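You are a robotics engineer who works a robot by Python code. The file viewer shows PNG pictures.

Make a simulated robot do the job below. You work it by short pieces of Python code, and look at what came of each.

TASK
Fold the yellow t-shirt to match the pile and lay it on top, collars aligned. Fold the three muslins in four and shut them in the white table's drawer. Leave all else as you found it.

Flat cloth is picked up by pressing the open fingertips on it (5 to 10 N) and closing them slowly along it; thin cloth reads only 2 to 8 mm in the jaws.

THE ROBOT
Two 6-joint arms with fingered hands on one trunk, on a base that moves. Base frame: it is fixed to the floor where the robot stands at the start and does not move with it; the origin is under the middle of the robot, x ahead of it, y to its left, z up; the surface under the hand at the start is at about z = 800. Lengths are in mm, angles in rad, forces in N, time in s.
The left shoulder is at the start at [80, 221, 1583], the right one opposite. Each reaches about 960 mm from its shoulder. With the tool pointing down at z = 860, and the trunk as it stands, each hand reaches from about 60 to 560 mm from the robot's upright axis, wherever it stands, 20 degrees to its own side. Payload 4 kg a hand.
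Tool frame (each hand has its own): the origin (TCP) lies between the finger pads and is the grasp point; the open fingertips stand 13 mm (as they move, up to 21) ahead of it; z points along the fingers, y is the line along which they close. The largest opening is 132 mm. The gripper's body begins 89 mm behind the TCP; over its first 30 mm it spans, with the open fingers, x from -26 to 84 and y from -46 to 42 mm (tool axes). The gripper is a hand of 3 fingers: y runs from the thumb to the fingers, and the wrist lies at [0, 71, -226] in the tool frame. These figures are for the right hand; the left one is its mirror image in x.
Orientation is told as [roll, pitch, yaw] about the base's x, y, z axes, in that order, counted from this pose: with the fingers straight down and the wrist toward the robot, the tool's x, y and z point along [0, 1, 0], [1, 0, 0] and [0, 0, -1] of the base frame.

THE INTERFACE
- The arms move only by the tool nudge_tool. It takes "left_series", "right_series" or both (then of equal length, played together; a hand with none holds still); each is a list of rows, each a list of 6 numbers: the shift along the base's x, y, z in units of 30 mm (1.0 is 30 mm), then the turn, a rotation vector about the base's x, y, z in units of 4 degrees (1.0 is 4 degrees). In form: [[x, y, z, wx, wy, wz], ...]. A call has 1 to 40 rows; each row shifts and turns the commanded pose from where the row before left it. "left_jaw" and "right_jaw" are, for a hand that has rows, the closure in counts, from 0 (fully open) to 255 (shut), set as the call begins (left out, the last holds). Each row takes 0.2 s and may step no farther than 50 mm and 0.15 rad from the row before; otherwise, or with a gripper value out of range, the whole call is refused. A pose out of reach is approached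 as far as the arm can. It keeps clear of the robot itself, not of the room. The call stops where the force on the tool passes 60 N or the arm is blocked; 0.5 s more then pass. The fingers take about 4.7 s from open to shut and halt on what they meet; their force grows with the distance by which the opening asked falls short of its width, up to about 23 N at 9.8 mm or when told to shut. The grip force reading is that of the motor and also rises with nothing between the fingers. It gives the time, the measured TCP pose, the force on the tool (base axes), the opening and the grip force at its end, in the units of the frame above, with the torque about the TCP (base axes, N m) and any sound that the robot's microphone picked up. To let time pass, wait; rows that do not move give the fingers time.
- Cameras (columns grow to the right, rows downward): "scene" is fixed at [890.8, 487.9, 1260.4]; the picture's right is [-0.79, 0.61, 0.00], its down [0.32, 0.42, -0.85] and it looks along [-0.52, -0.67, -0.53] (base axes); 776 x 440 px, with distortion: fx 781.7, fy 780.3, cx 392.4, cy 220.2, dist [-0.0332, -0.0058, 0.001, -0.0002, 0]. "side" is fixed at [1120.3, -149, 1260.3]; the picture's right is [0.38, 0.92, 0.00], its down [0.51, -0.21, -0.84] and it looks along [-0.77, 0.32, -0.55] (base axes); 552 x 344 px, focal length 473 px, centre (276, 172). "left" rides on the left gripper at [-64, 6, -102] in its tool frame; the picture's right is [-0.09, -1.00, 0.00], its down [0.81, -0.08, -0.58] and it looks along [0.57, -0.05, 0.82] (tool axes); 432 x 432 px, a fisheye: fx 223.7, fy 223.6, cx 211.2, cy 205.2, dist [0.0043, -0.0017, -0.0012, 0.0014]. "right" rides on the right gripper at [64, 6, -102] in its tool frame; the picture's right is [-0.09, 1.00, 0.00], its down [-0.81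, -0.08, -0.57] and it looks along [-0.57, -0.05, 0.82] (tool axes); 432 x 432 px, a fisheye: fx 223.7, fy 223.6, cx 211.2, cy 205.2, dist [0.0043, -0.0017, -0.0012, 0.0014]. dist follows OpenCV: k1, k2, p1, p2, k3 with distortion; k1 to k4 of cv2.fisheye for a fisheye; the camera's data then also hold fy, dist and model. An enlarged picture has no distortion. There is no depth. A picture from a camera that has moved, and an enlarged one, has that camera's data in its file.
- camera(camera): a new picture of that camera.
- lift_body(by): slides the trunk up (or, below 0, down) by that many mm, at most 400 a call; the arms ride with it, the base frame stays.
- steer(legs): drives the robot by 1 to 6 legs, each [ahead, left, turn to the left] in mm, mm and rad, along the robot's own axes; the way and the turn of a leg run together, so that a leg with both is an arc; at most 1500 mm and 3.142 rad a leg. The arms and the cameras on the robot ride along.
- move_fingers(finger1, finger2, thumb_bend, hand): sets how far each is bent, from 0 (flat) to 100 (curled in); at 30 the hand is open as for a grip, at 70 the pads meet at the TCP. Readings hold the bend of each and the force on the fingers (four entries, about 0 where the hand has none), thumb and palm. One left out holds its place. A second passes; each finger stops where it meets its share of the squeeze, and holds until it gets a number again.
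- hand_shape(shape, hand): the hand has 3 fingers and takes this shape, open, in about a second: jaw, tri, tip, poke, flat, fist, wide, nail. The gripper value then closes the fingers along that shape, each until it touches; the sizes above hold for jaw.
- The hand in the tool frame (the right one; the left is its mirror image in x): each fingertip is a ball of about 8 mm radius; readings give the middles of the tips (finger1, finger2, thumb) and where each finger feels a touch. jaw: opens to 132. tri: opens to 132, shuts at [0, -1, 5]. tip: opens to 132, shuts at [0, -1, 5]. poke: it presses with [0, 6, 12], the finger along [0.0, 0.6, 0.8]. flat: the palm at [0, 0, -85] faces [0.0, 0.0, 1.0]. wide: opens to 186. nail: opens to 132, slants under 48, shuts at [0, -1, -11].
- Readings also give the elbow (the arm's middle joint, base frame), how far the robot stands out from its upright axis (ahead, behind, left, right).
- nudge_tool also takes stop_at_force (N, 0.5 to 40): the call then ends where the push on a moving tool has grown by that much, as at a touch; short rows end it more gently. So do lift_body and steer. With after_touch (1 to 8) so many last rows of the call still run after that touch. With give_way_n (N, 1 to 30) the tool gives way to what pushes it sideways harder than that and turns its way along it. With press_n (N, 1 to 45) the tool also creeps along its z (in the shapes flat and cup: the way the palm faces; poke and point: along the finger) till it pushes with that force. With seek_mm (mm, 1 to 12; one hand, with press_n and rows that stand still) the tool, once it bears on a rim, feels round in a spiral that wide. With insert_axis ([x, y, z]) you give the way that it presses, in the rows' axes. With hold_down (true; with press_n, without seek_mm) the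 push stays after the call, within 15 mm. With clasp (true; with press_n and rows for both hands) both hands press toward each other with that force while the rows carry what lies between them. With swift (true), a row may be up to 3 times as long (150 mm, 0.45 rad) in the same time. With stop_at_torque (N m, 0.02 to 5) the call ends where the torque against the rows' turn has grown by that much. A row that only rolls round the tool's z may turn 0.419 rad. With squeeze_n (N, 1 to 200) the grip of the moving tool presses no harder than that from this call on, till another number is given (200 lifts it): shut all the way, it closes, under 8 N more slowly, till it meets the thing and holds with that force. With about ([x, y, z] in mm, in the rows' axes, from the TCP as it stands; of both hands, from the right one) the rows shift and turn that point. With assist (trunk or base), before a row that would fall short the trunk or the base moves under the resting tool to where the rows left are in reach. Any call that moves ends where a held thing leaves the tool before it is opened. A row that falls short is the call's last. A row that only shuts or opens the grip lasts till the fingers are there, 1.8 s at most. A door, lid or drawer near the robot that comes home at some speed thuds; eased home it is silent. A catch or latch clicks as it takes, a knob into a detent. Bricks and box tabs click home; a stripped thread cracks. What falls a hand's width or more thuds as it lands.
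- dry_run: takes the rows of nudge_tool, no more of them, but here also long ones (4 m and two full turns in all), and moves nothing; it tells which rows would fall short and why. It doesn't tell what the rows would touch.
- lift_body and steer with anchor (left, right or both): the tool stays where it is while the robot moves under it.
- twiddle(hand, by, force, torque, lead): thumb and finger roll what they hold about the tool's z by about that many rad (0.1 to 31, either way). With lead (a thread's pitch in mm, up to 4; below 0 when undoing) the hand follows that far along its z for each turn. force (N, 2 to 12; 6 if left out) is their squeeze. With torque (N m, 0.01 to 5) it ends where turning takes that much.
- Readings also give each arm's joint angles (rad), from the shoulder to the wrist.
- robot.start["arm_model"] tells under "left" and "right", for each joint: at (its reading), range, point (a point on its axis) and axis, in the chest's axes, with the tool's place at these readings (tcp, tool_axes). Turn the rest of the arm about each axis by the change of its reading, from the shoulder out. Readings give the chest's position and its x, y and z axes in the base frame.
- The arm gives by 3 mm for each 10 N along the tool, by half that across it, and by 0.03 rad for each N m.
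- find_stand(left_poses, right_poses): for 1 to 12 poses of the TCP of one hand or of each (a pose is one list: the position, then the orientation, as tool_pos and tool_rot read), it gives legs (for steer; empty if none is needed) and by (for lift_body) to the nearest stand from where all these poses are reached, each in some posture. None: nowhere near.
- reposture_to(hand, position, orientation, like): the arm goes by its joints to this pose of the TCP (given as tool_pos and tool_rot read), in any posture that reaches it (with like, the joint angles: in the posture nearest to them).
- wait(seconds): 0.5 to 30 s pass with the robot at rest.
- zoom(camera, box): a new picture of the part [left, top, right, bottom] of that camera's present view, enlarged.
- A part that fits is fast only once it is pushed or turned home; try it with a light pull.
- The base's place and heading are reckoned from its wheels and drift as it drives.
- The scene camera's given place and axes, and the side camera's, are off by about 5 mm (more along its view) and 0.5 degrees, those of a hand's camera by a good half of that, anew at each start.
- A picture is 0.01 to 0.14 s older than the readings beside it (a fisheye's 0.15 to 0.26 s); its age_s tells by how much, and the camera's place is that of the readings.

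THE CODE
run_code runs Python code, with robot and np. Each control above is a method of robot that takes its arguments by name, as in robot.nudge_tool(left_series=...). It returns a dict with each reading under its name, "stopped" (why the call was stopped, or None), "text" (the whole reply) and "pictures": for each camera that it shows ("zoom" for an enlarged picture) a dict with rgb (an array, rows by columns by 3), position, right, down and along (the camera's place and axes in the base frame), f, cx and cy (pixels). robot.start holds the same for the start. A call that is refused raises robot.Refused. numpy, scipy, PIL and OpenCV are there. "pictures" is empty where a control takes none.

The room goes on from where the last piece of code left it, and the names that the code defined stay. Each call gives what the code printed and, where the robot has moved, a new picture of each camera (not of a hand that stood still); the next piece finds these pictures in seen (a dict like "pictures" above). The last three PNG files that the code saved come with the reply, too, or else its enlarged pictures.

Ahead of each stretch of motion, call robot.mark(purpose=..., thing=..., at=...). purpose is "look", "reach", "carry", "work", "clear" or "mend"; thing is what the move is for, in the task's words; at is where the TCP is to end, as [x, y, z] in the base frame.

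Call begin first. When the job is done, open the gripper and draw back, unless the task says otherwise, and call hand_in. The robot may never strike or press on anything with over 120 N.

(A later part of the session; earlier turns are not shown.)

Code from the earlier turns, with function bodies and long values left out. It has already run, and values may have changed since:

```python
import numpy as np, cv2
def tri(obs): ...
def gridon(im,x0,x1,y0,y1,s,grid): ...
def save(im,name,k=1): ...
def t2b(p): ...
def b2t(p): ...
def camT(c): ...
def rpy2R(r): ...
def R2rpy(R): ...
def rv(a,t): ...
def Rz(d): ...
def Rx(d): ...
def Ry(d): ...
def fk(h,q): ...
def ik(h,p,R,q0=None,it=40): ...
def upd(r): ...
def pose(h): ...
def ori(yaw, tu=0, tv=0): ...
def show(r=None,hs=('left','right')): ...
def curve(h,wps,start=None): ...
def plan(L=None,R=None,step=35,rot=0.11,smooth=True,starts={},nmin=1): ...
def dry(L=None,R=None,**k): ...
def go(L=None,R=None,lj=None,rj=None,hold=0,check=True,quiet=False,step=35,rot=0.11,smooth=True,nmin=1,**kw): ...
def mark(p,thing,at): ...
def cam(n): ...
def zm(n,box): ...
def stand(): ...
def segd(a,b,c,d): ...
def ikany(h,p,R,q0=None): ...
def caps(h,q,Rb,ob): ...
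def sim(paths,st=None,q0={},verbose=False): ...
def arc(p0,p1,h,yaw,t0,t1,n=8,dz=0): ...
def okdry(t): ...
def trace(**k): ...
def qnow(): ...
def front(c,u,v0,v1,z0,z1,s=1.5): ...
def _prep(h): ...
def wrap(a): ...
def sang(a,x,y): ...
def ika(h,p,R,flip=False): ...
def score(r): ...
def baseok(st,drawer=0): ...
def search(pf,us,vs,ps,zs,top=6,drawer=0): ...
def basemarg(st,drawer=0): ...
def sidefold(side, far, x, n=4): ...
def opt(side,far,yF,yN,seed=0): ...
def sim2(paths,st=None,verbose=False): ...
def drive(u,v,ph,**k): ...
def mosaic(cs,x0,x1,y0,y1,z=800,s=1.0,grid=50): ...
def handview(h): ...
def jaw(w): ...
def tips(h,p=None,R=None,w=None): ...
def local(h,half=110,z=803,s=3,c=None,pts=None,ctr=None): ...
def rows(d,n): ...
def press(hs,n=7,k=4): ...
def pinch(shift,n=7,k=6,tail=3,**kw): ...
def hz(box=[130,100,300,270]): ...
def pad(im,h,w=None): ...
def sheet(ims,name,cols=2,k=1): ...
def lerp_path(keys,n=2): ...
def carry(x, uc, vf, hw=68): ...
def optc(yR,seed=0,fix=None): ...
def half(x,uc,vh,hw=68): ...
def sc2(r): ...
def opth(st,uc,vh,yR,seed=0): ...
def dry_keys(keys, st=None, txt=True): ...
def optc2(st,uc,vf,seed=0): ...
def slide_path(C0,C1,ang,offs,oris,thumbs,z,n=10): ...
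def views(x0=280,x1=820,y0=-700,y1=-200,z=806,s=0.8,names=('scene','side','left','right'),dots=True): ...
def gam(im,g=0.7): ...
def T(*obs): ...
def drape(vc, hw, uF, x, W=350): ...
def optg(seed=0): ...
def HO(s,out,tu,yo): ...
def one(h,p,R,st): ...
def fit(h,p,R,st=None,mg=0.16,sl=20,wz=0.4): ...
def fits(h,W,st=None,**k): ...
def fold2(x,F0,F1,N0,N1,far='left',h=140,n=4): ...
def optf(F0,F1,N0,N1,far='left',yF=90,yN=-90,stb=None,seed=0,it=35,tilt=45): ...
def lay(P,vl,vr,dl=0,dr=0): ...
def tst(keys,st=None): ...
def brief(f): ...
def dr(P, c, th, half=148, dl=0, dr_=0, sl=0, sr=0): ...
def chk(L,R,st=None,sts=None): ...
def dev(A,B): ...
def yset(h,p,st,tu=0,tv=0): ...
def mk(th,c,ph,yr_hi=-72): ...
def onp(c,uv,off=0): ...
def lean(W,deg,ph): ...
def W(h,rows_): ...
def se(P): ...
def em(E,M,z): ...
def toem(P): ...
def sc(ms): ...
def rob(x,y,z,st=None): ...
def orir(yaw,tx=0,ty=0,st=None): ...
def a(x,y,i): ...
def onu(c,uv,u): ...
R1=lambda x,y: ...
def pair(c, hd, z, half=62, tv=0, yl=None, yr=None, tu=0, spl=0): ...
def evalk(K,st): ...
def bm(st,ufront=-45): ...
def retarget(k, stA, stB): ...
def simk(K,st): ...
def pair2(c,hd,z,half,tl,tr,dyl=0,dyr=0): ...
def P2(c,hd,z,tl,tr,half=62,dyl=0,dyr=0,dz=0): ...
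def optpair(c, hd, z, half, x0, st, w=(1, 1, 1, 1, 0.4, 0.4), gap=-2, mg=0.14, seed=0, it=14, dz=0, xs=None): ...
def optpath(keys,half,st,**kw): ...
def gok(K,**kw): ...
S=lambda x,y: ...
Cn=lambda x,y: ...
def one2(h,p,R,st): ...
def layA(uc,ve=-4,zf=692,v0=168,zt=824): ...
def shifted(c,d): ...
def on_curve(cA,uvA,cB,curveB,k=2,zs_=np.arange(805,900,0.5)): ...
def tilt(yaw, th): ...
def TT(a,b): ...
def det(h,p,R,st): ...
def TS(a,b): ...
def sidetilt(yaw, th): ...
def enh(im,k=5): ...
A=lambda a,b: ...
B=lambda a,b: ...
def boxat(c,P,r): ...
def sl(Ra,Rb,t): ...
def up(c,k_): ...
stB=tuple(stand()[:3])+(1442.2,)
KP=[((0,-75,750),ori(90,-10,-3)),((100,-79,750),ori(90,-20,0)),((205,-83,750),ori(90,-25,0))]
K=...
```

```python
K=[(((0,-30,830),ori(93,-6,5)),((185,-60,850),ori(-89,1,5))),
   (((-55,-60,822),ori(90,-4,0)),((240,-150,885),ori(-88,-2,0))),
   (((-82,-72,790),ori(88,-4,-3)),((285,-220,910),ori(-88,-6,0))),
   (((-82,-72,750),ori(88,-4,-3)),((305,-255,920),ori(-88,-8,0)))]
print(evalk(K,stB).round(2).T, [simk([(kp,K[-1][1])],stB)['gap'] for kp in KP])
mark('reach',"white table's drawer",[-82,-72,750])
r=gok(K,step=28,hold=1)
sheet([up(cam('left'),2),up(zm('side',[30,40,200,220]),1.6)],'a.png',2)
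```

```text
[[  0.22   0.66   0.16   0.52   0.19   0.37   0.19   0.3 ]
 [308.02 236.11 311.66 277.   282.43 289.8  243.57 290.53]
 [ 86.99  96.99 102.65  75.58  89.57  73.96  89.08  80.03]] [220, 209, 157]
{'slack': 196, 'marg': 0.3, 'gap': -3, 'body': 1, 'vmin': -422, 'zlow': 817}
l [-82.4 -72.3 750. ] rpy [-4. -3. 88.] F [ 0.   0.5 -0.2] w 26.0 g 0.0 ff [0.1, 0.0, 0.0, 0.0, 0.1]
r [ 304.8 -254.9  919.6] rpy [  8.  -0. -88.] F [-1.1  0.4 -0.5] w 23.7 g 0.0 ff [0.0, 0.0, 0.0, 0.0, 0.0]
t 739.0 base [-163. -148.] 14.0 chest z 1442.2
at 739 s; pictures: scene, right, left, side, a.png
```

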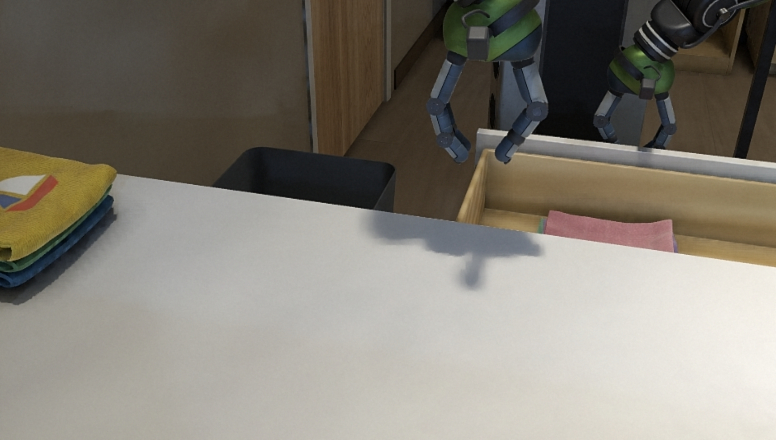

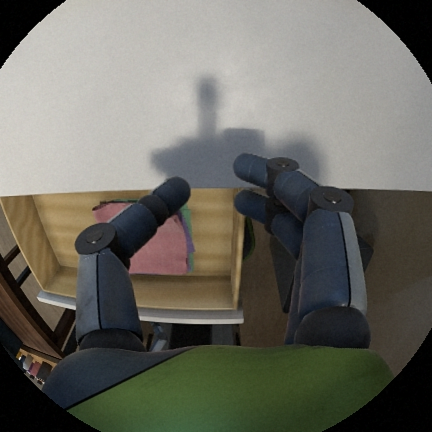

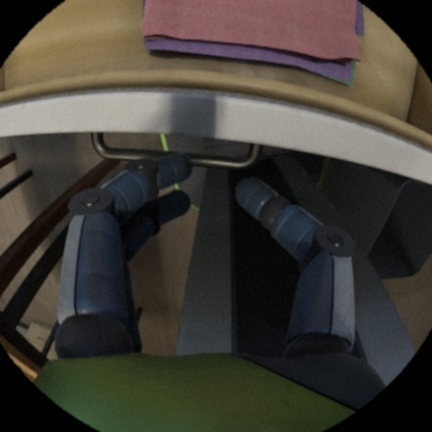

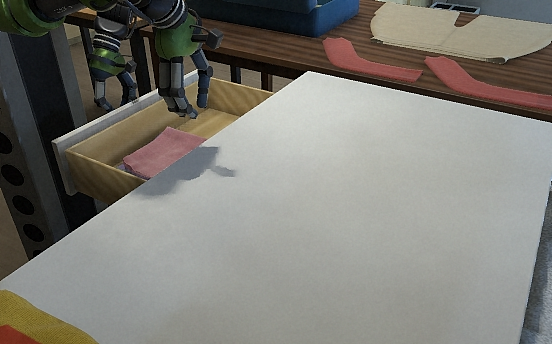

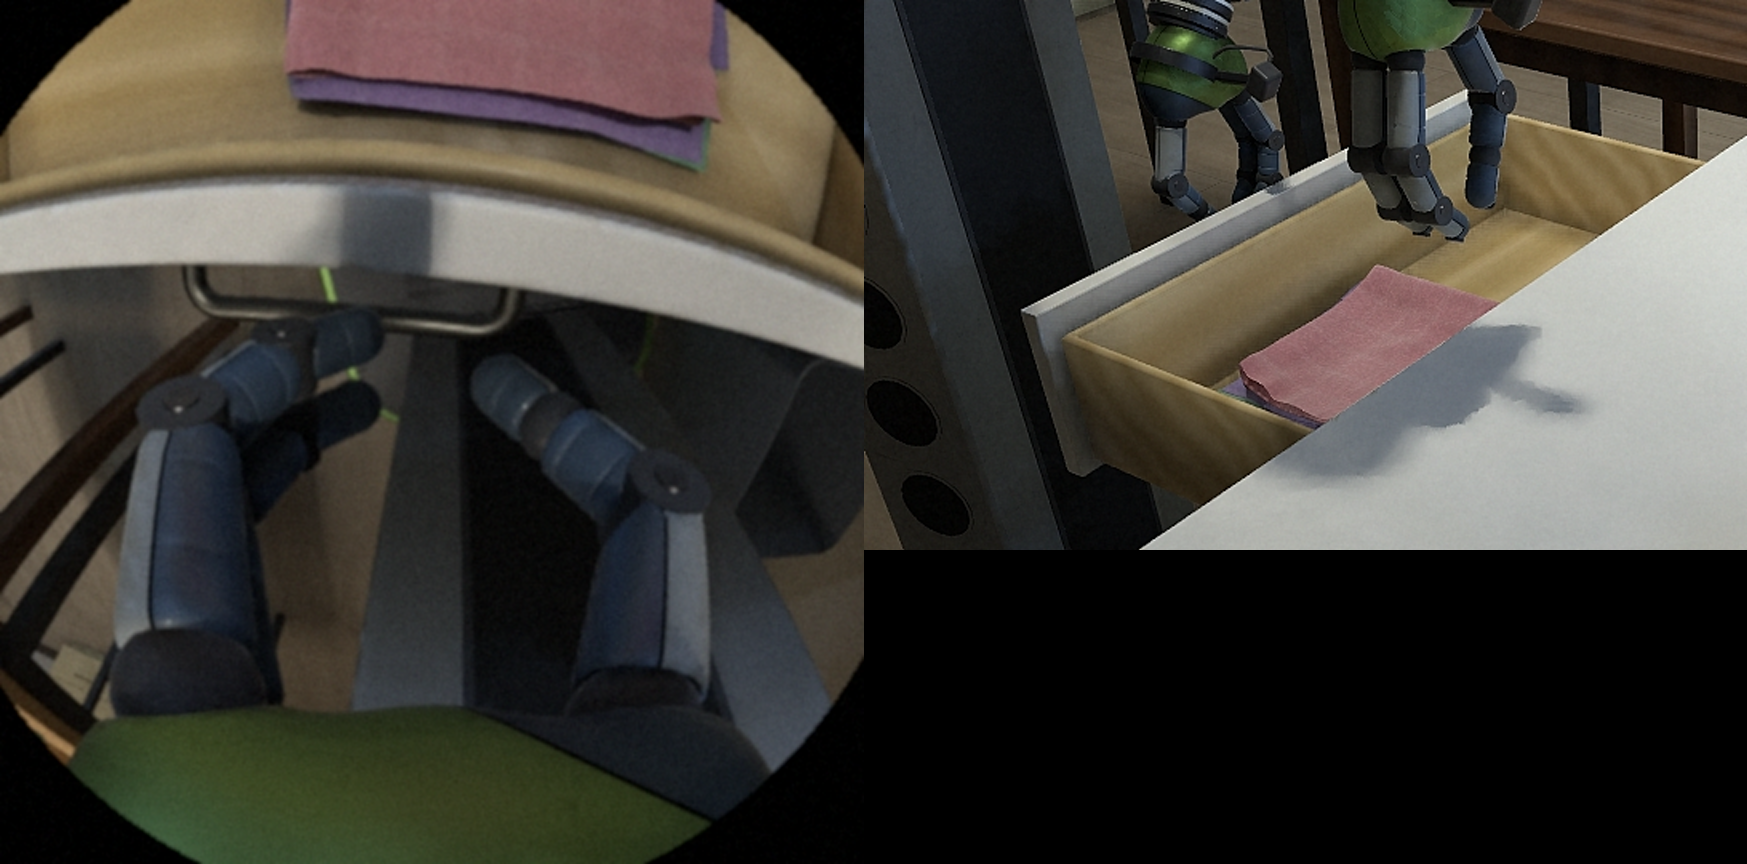

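```python
sheet([up(zm('right',[80,180,210,290]),2.2),up(zm('left',[120,0,380,110]),2.2)],'a.png',2)
```

```text
at 739 s; pictures: a.png
```

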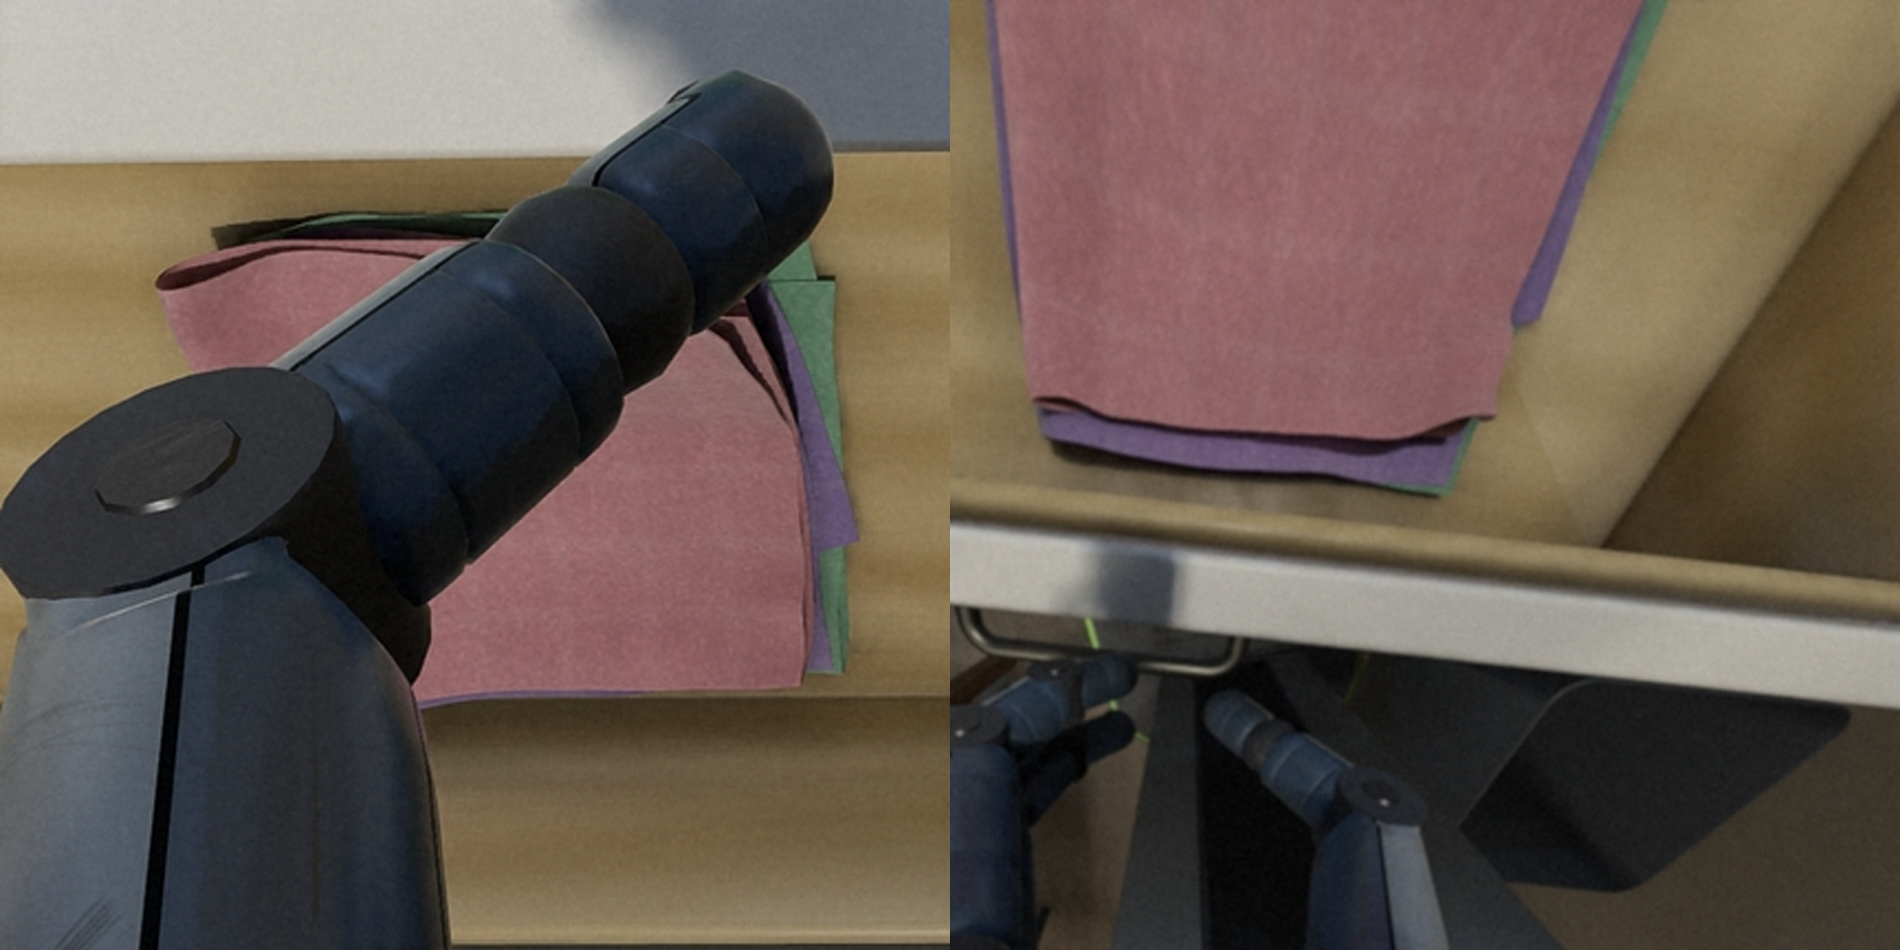

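```python
mark('work',"white table's drawer",[234,-84,746])
KP=[((-60,-73,748),ori(89,-5,-3)),((0,-75,747),ori(90,-10,-3)),((100,-79,746),ori(90,-20,0)),((204,-83,746),ori(90,-25,0))]
r=go(L=KP,step=20,hold=0)
print(r['text'][-400:])
sheet([up(cam('left'),2),up(cam('right'),2)],'a.png',2)
```

```text
l [202.7 -82.6 744.5] rpy [-25.  -0.  90.] F [-2.9  0.6 -2.9] w 25.5 g 0.0 ff [3.8, 0.0, 0.1, 0.1, 0.1]
r [ 305.  -255.1  919.4] rpy [  8.  -0. -88.] F [-1.2  0.1 -0.1] w 23.7 g 0.0 ff [0.0, 0.0, 0.0, 0.1, 0.0]
t 742.4 base [-163. -148.] 14.0 chest z 1442.2 
 -0.168, 0.0, 2.077, 0.7, -1.714, 1.716]
right_elbow: [160.0, -310.0, 1066.0]
left joints allow a turn about the tool's z of: [5.236, -0.524]
trunk travel left (down, up): [-694.0, 146.0]
robot x, y, heading: [-41.0, -216.4, 0.89]
stands out: [500.0, 290.0, 330.0, 340.0]
chest position: [-41.5, -215.9, 1442.2]
chest axes: [[0.6303, 0.7764, -0.001], [-0.7764, 0.6303, 0.0003], [0.0009, 0.0006, 1.0]]
at 742 s; pictures: scene, left, side, a.png
```

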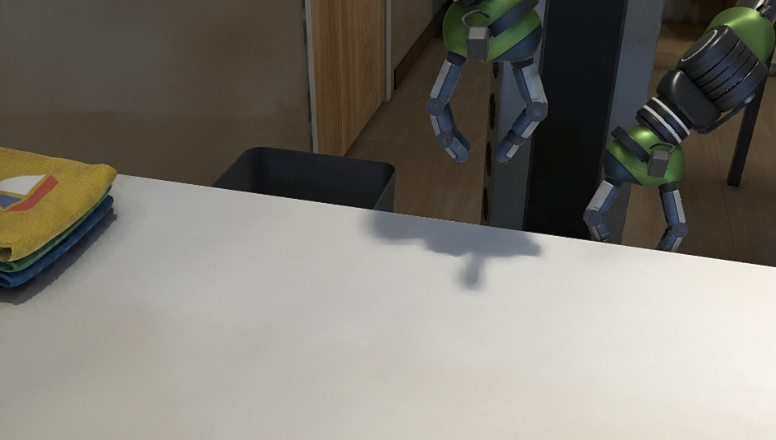

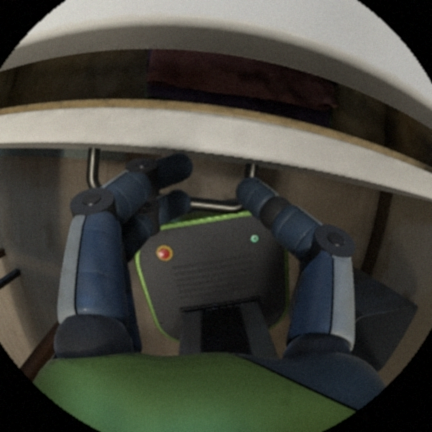

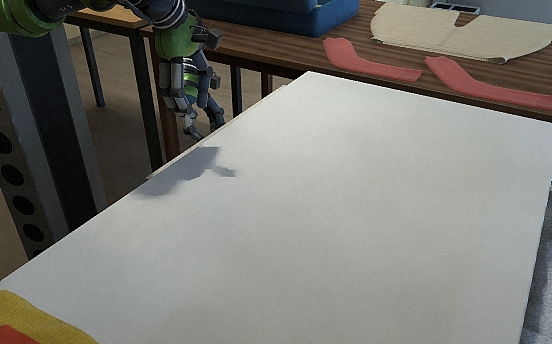

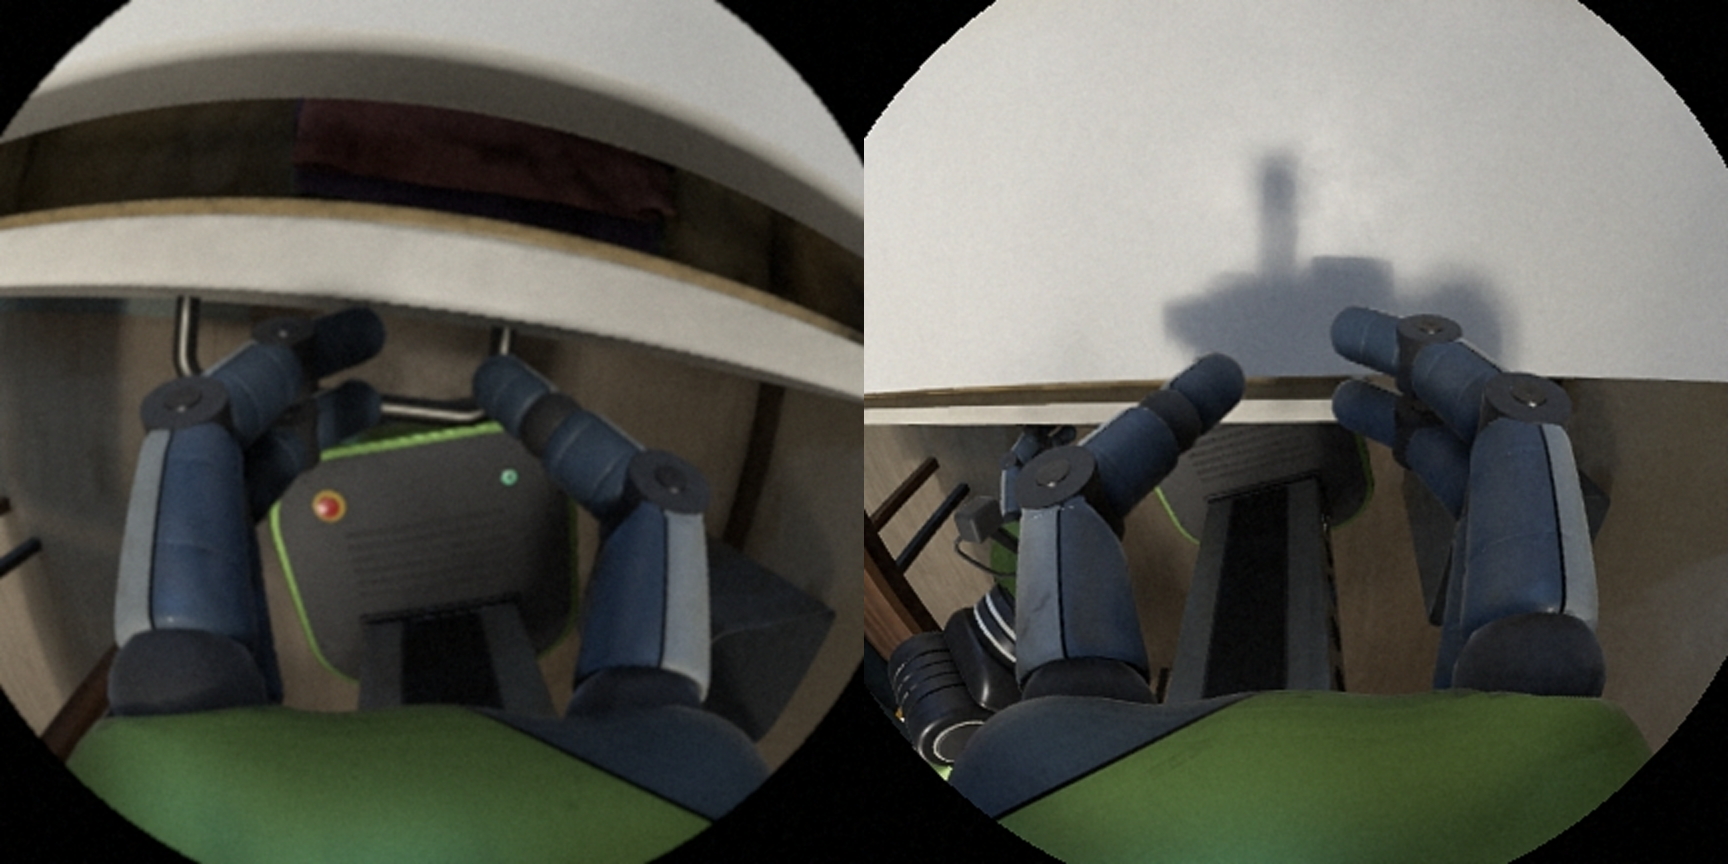

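```python
mark('work',"white table's drawer",[234,-84,746])
r=go(L=[((246,-84.5,746),ori(90,-25,0))],step=4,smooth=False,stop_at_force=6)
print(r['stopped']); print([l for l in r['text'].split('\n') if 'sound' in l.lower() or 'heard' in l.lower()])
sheet([up(cam('left'),2),up(cam('right'),2)],'a.png',2)
```

```text
l [243.8 -84.3 745.2] rpy [-25.   0.  90.] F [-7.4  2.1 -3.6] w 26.5 g 0.1 ff [7.7, 0.1, 0.1, 0.0, 0.0]
r [ 304.8 -255.   919.6] rpy [  8.  -0. -88.] F [-1.3  0.1 -0.3] w 23.7 g 0.0 ff [0.0, 0.0, 0.0, 0.1, 0.0]
t 744.9 base [-163. -148.] 14.0 chest z 1442.2 
None
['heard: thud']
at 745 s; pictures: scene, left, side, a.png
```

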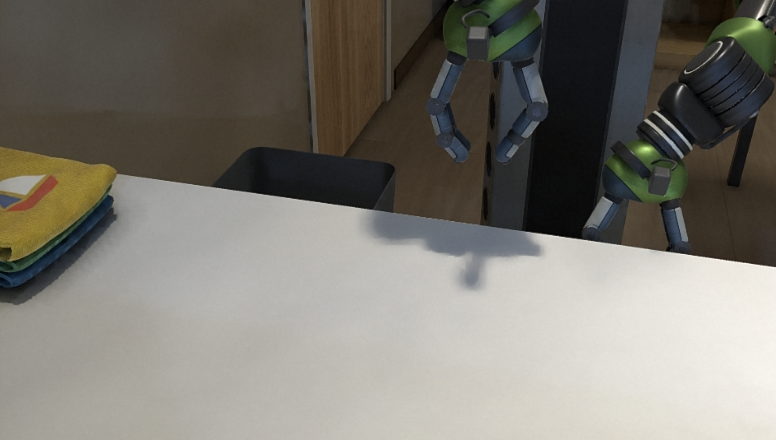

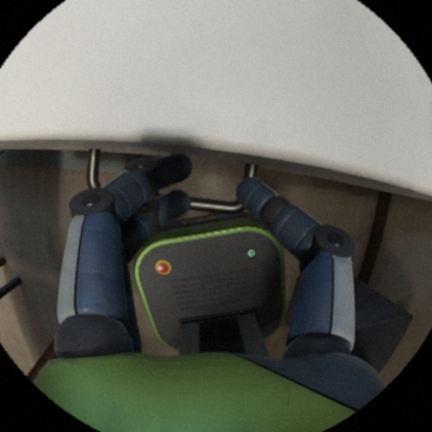

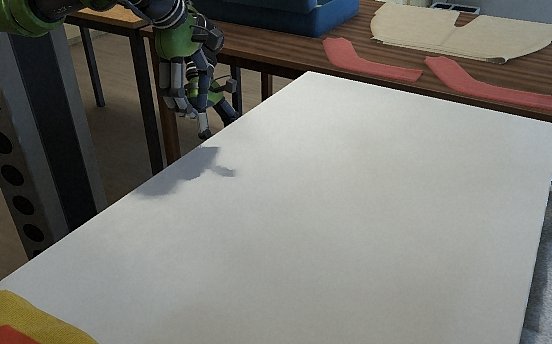

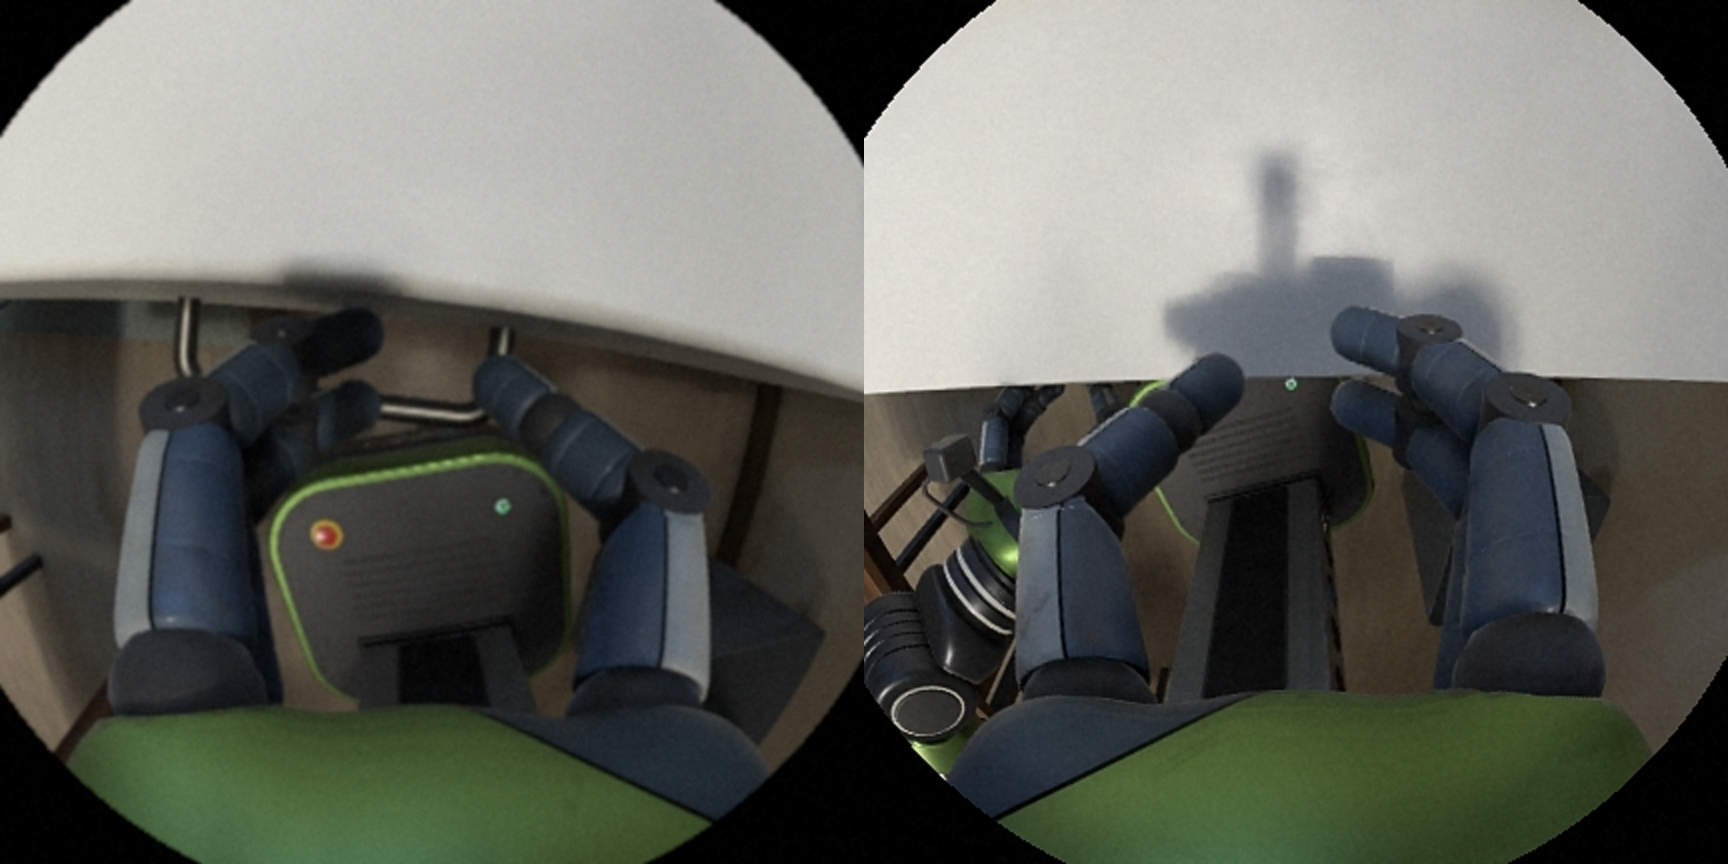

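```python
K=[(((205,-82,752),ori(90,-25,0)),((300,-256,926),ori(-88,-9,0))),
   (((165,-55,810),ori(90,-24,0)),((292,-258,938),ori(-88,-11,0))),
   (((150,10,880),ori(90,-22,0)),((285,-260,950),ori(-88,-13,0)))]
print(evalk(K,stB).round(2).T)
mark('clear',"white table's drawer",[150,10,880])
r=gok(K,step=22,lj=0,rj=0,hold=10)
cl=cam('left')
sheet([up(cl,2),up(zm('left',[130,90,400,260]),2),zm('scene',[0,120,200,330]),up(zm('side',[0,250,160,344]),1.4)],'a.png',2)
```

```text
[[  0.68   0.3    0.67   0.3    0.41   0.31]
 [165.48 300.74 238.56 319.56 311.71 337.4 ]
 [ 95.63  73.33  92.92  62.02  69.52  52.  ]]
{'slack': 141, 'marg': 0.3, 'gap': 146, 'body': 34, 'vmin': -401, 'zlow': 802}
l [153.9   8.6 881.4] rpy [-23.   0.  90.] F [ 0.4  1.1 -1.4] w 131.8 g 0.1 ff [0.0, 0.0, 0.0, 0.0, 0.0]
r [ 284.9 -260.1  950.2] rpy [ 13.  -0. -88.] F [-1.1 -0.2 -0.3] w 131.0 g 0.1 ff [0.1, 0.0, 0.0, 0.0, 0.1]
t 748.9 base [-163. -148.] 14.0 chest z 1442.2
at 749 s; pictures: scene, right, left, side, a.png
```

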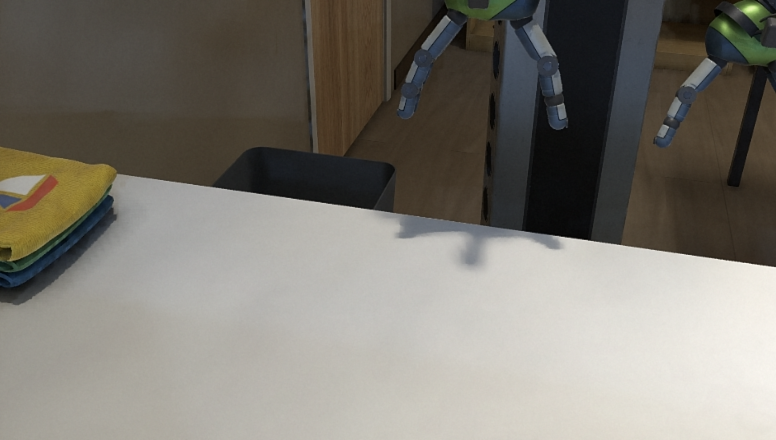

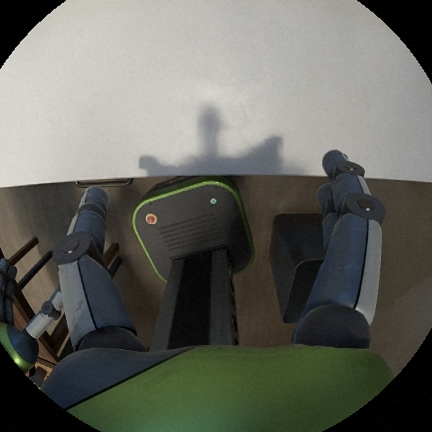

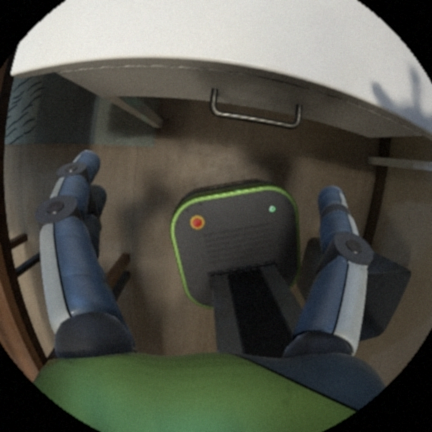

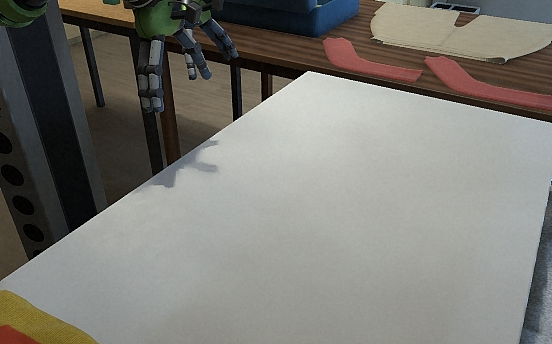

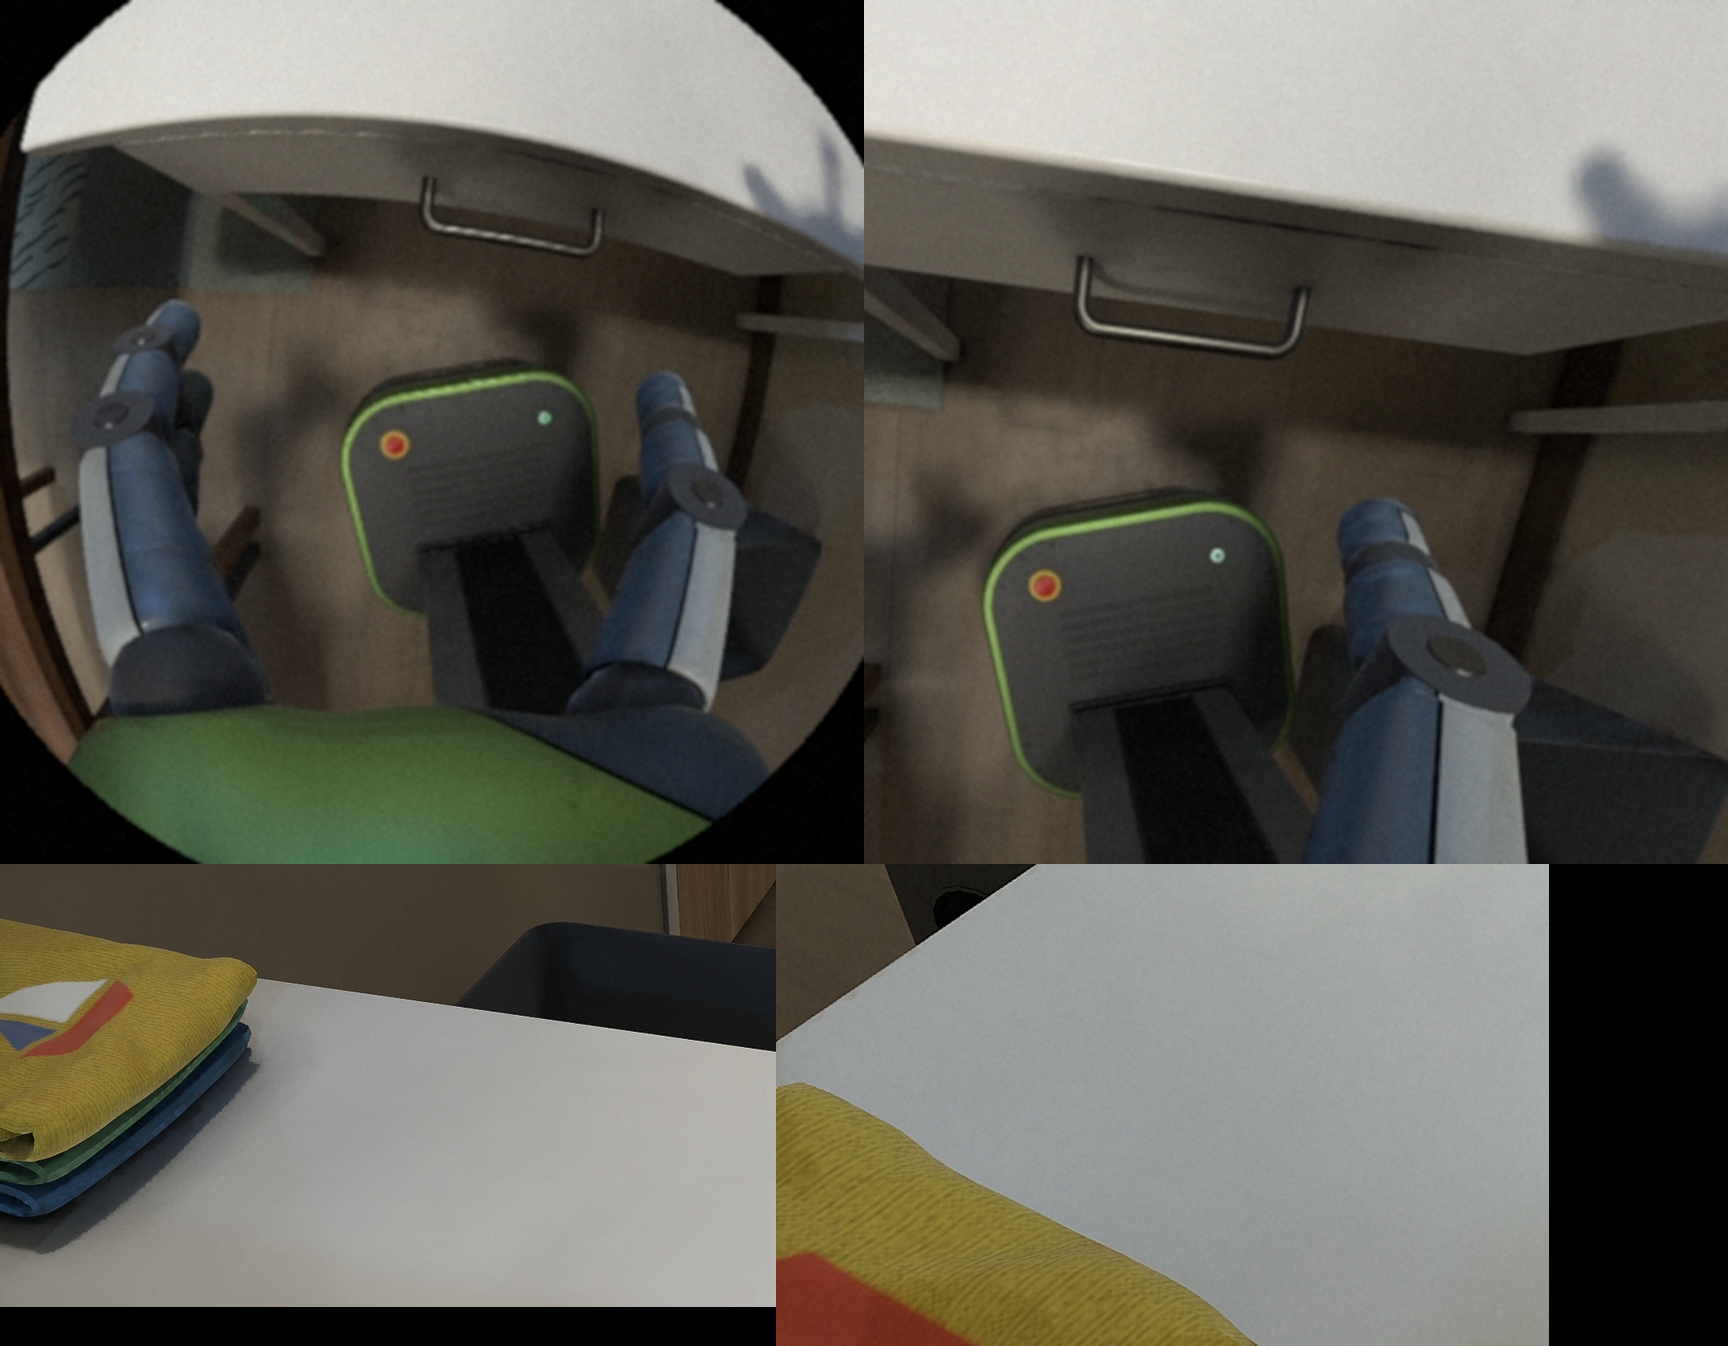

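```python
s0=robot.start['pictures']
sheet([s0['scene']['rgb'],cam('scene')['rgb'],up(s0['side']['rgb'],1.4),up(cam('side')['rgb'],1.4)],'a.png',2)
```

```text
at 749 s; pictures: a.png
```

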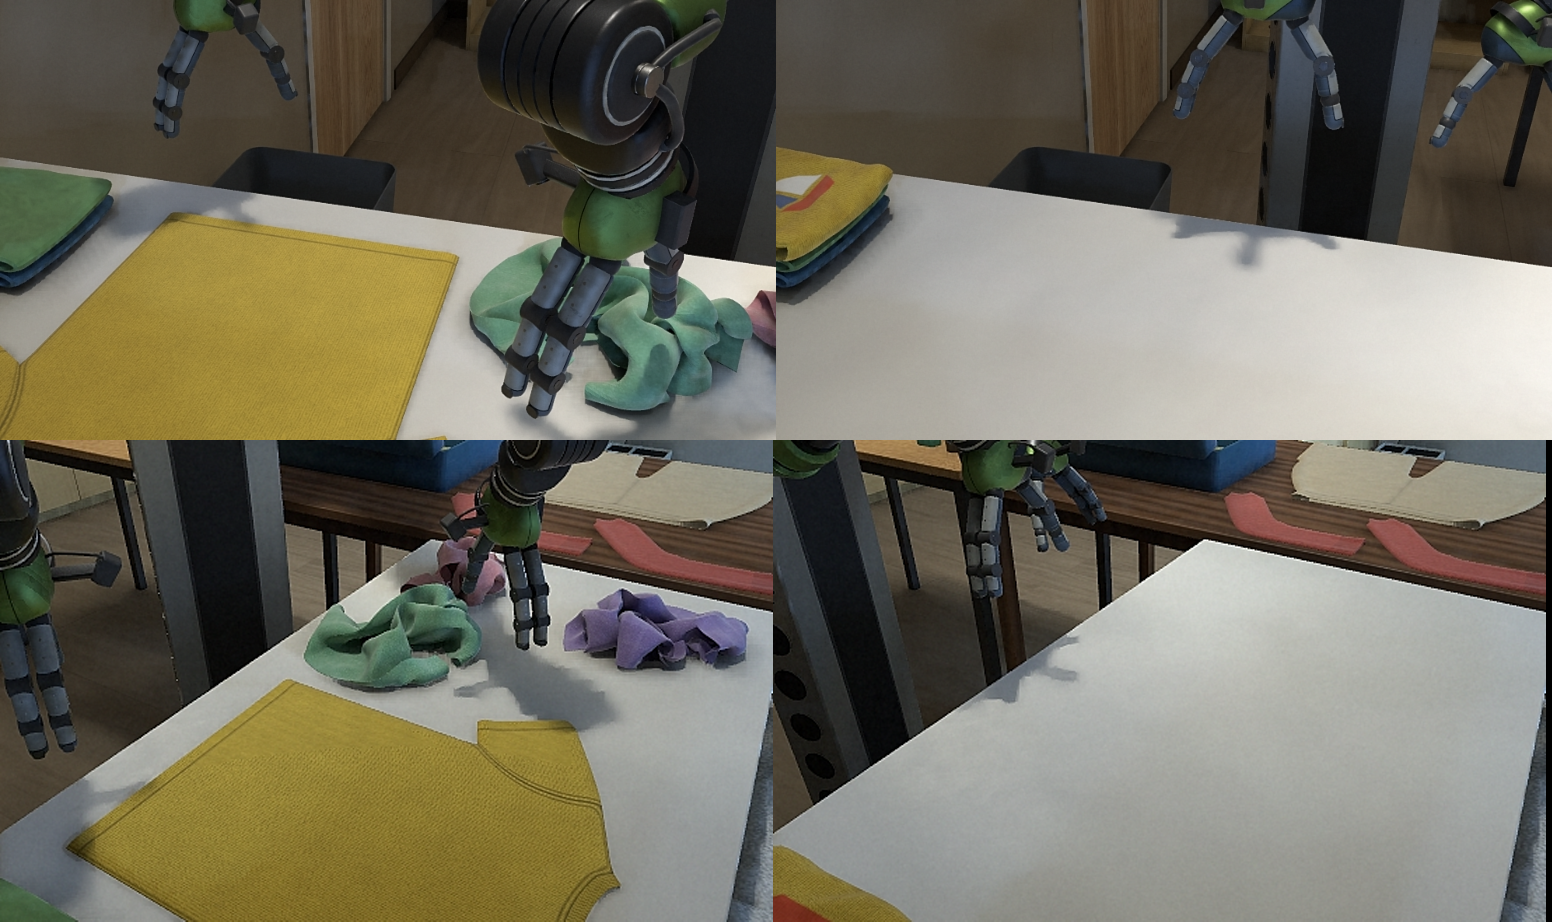

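Request:
hand_in()

```text
Handed in.
```

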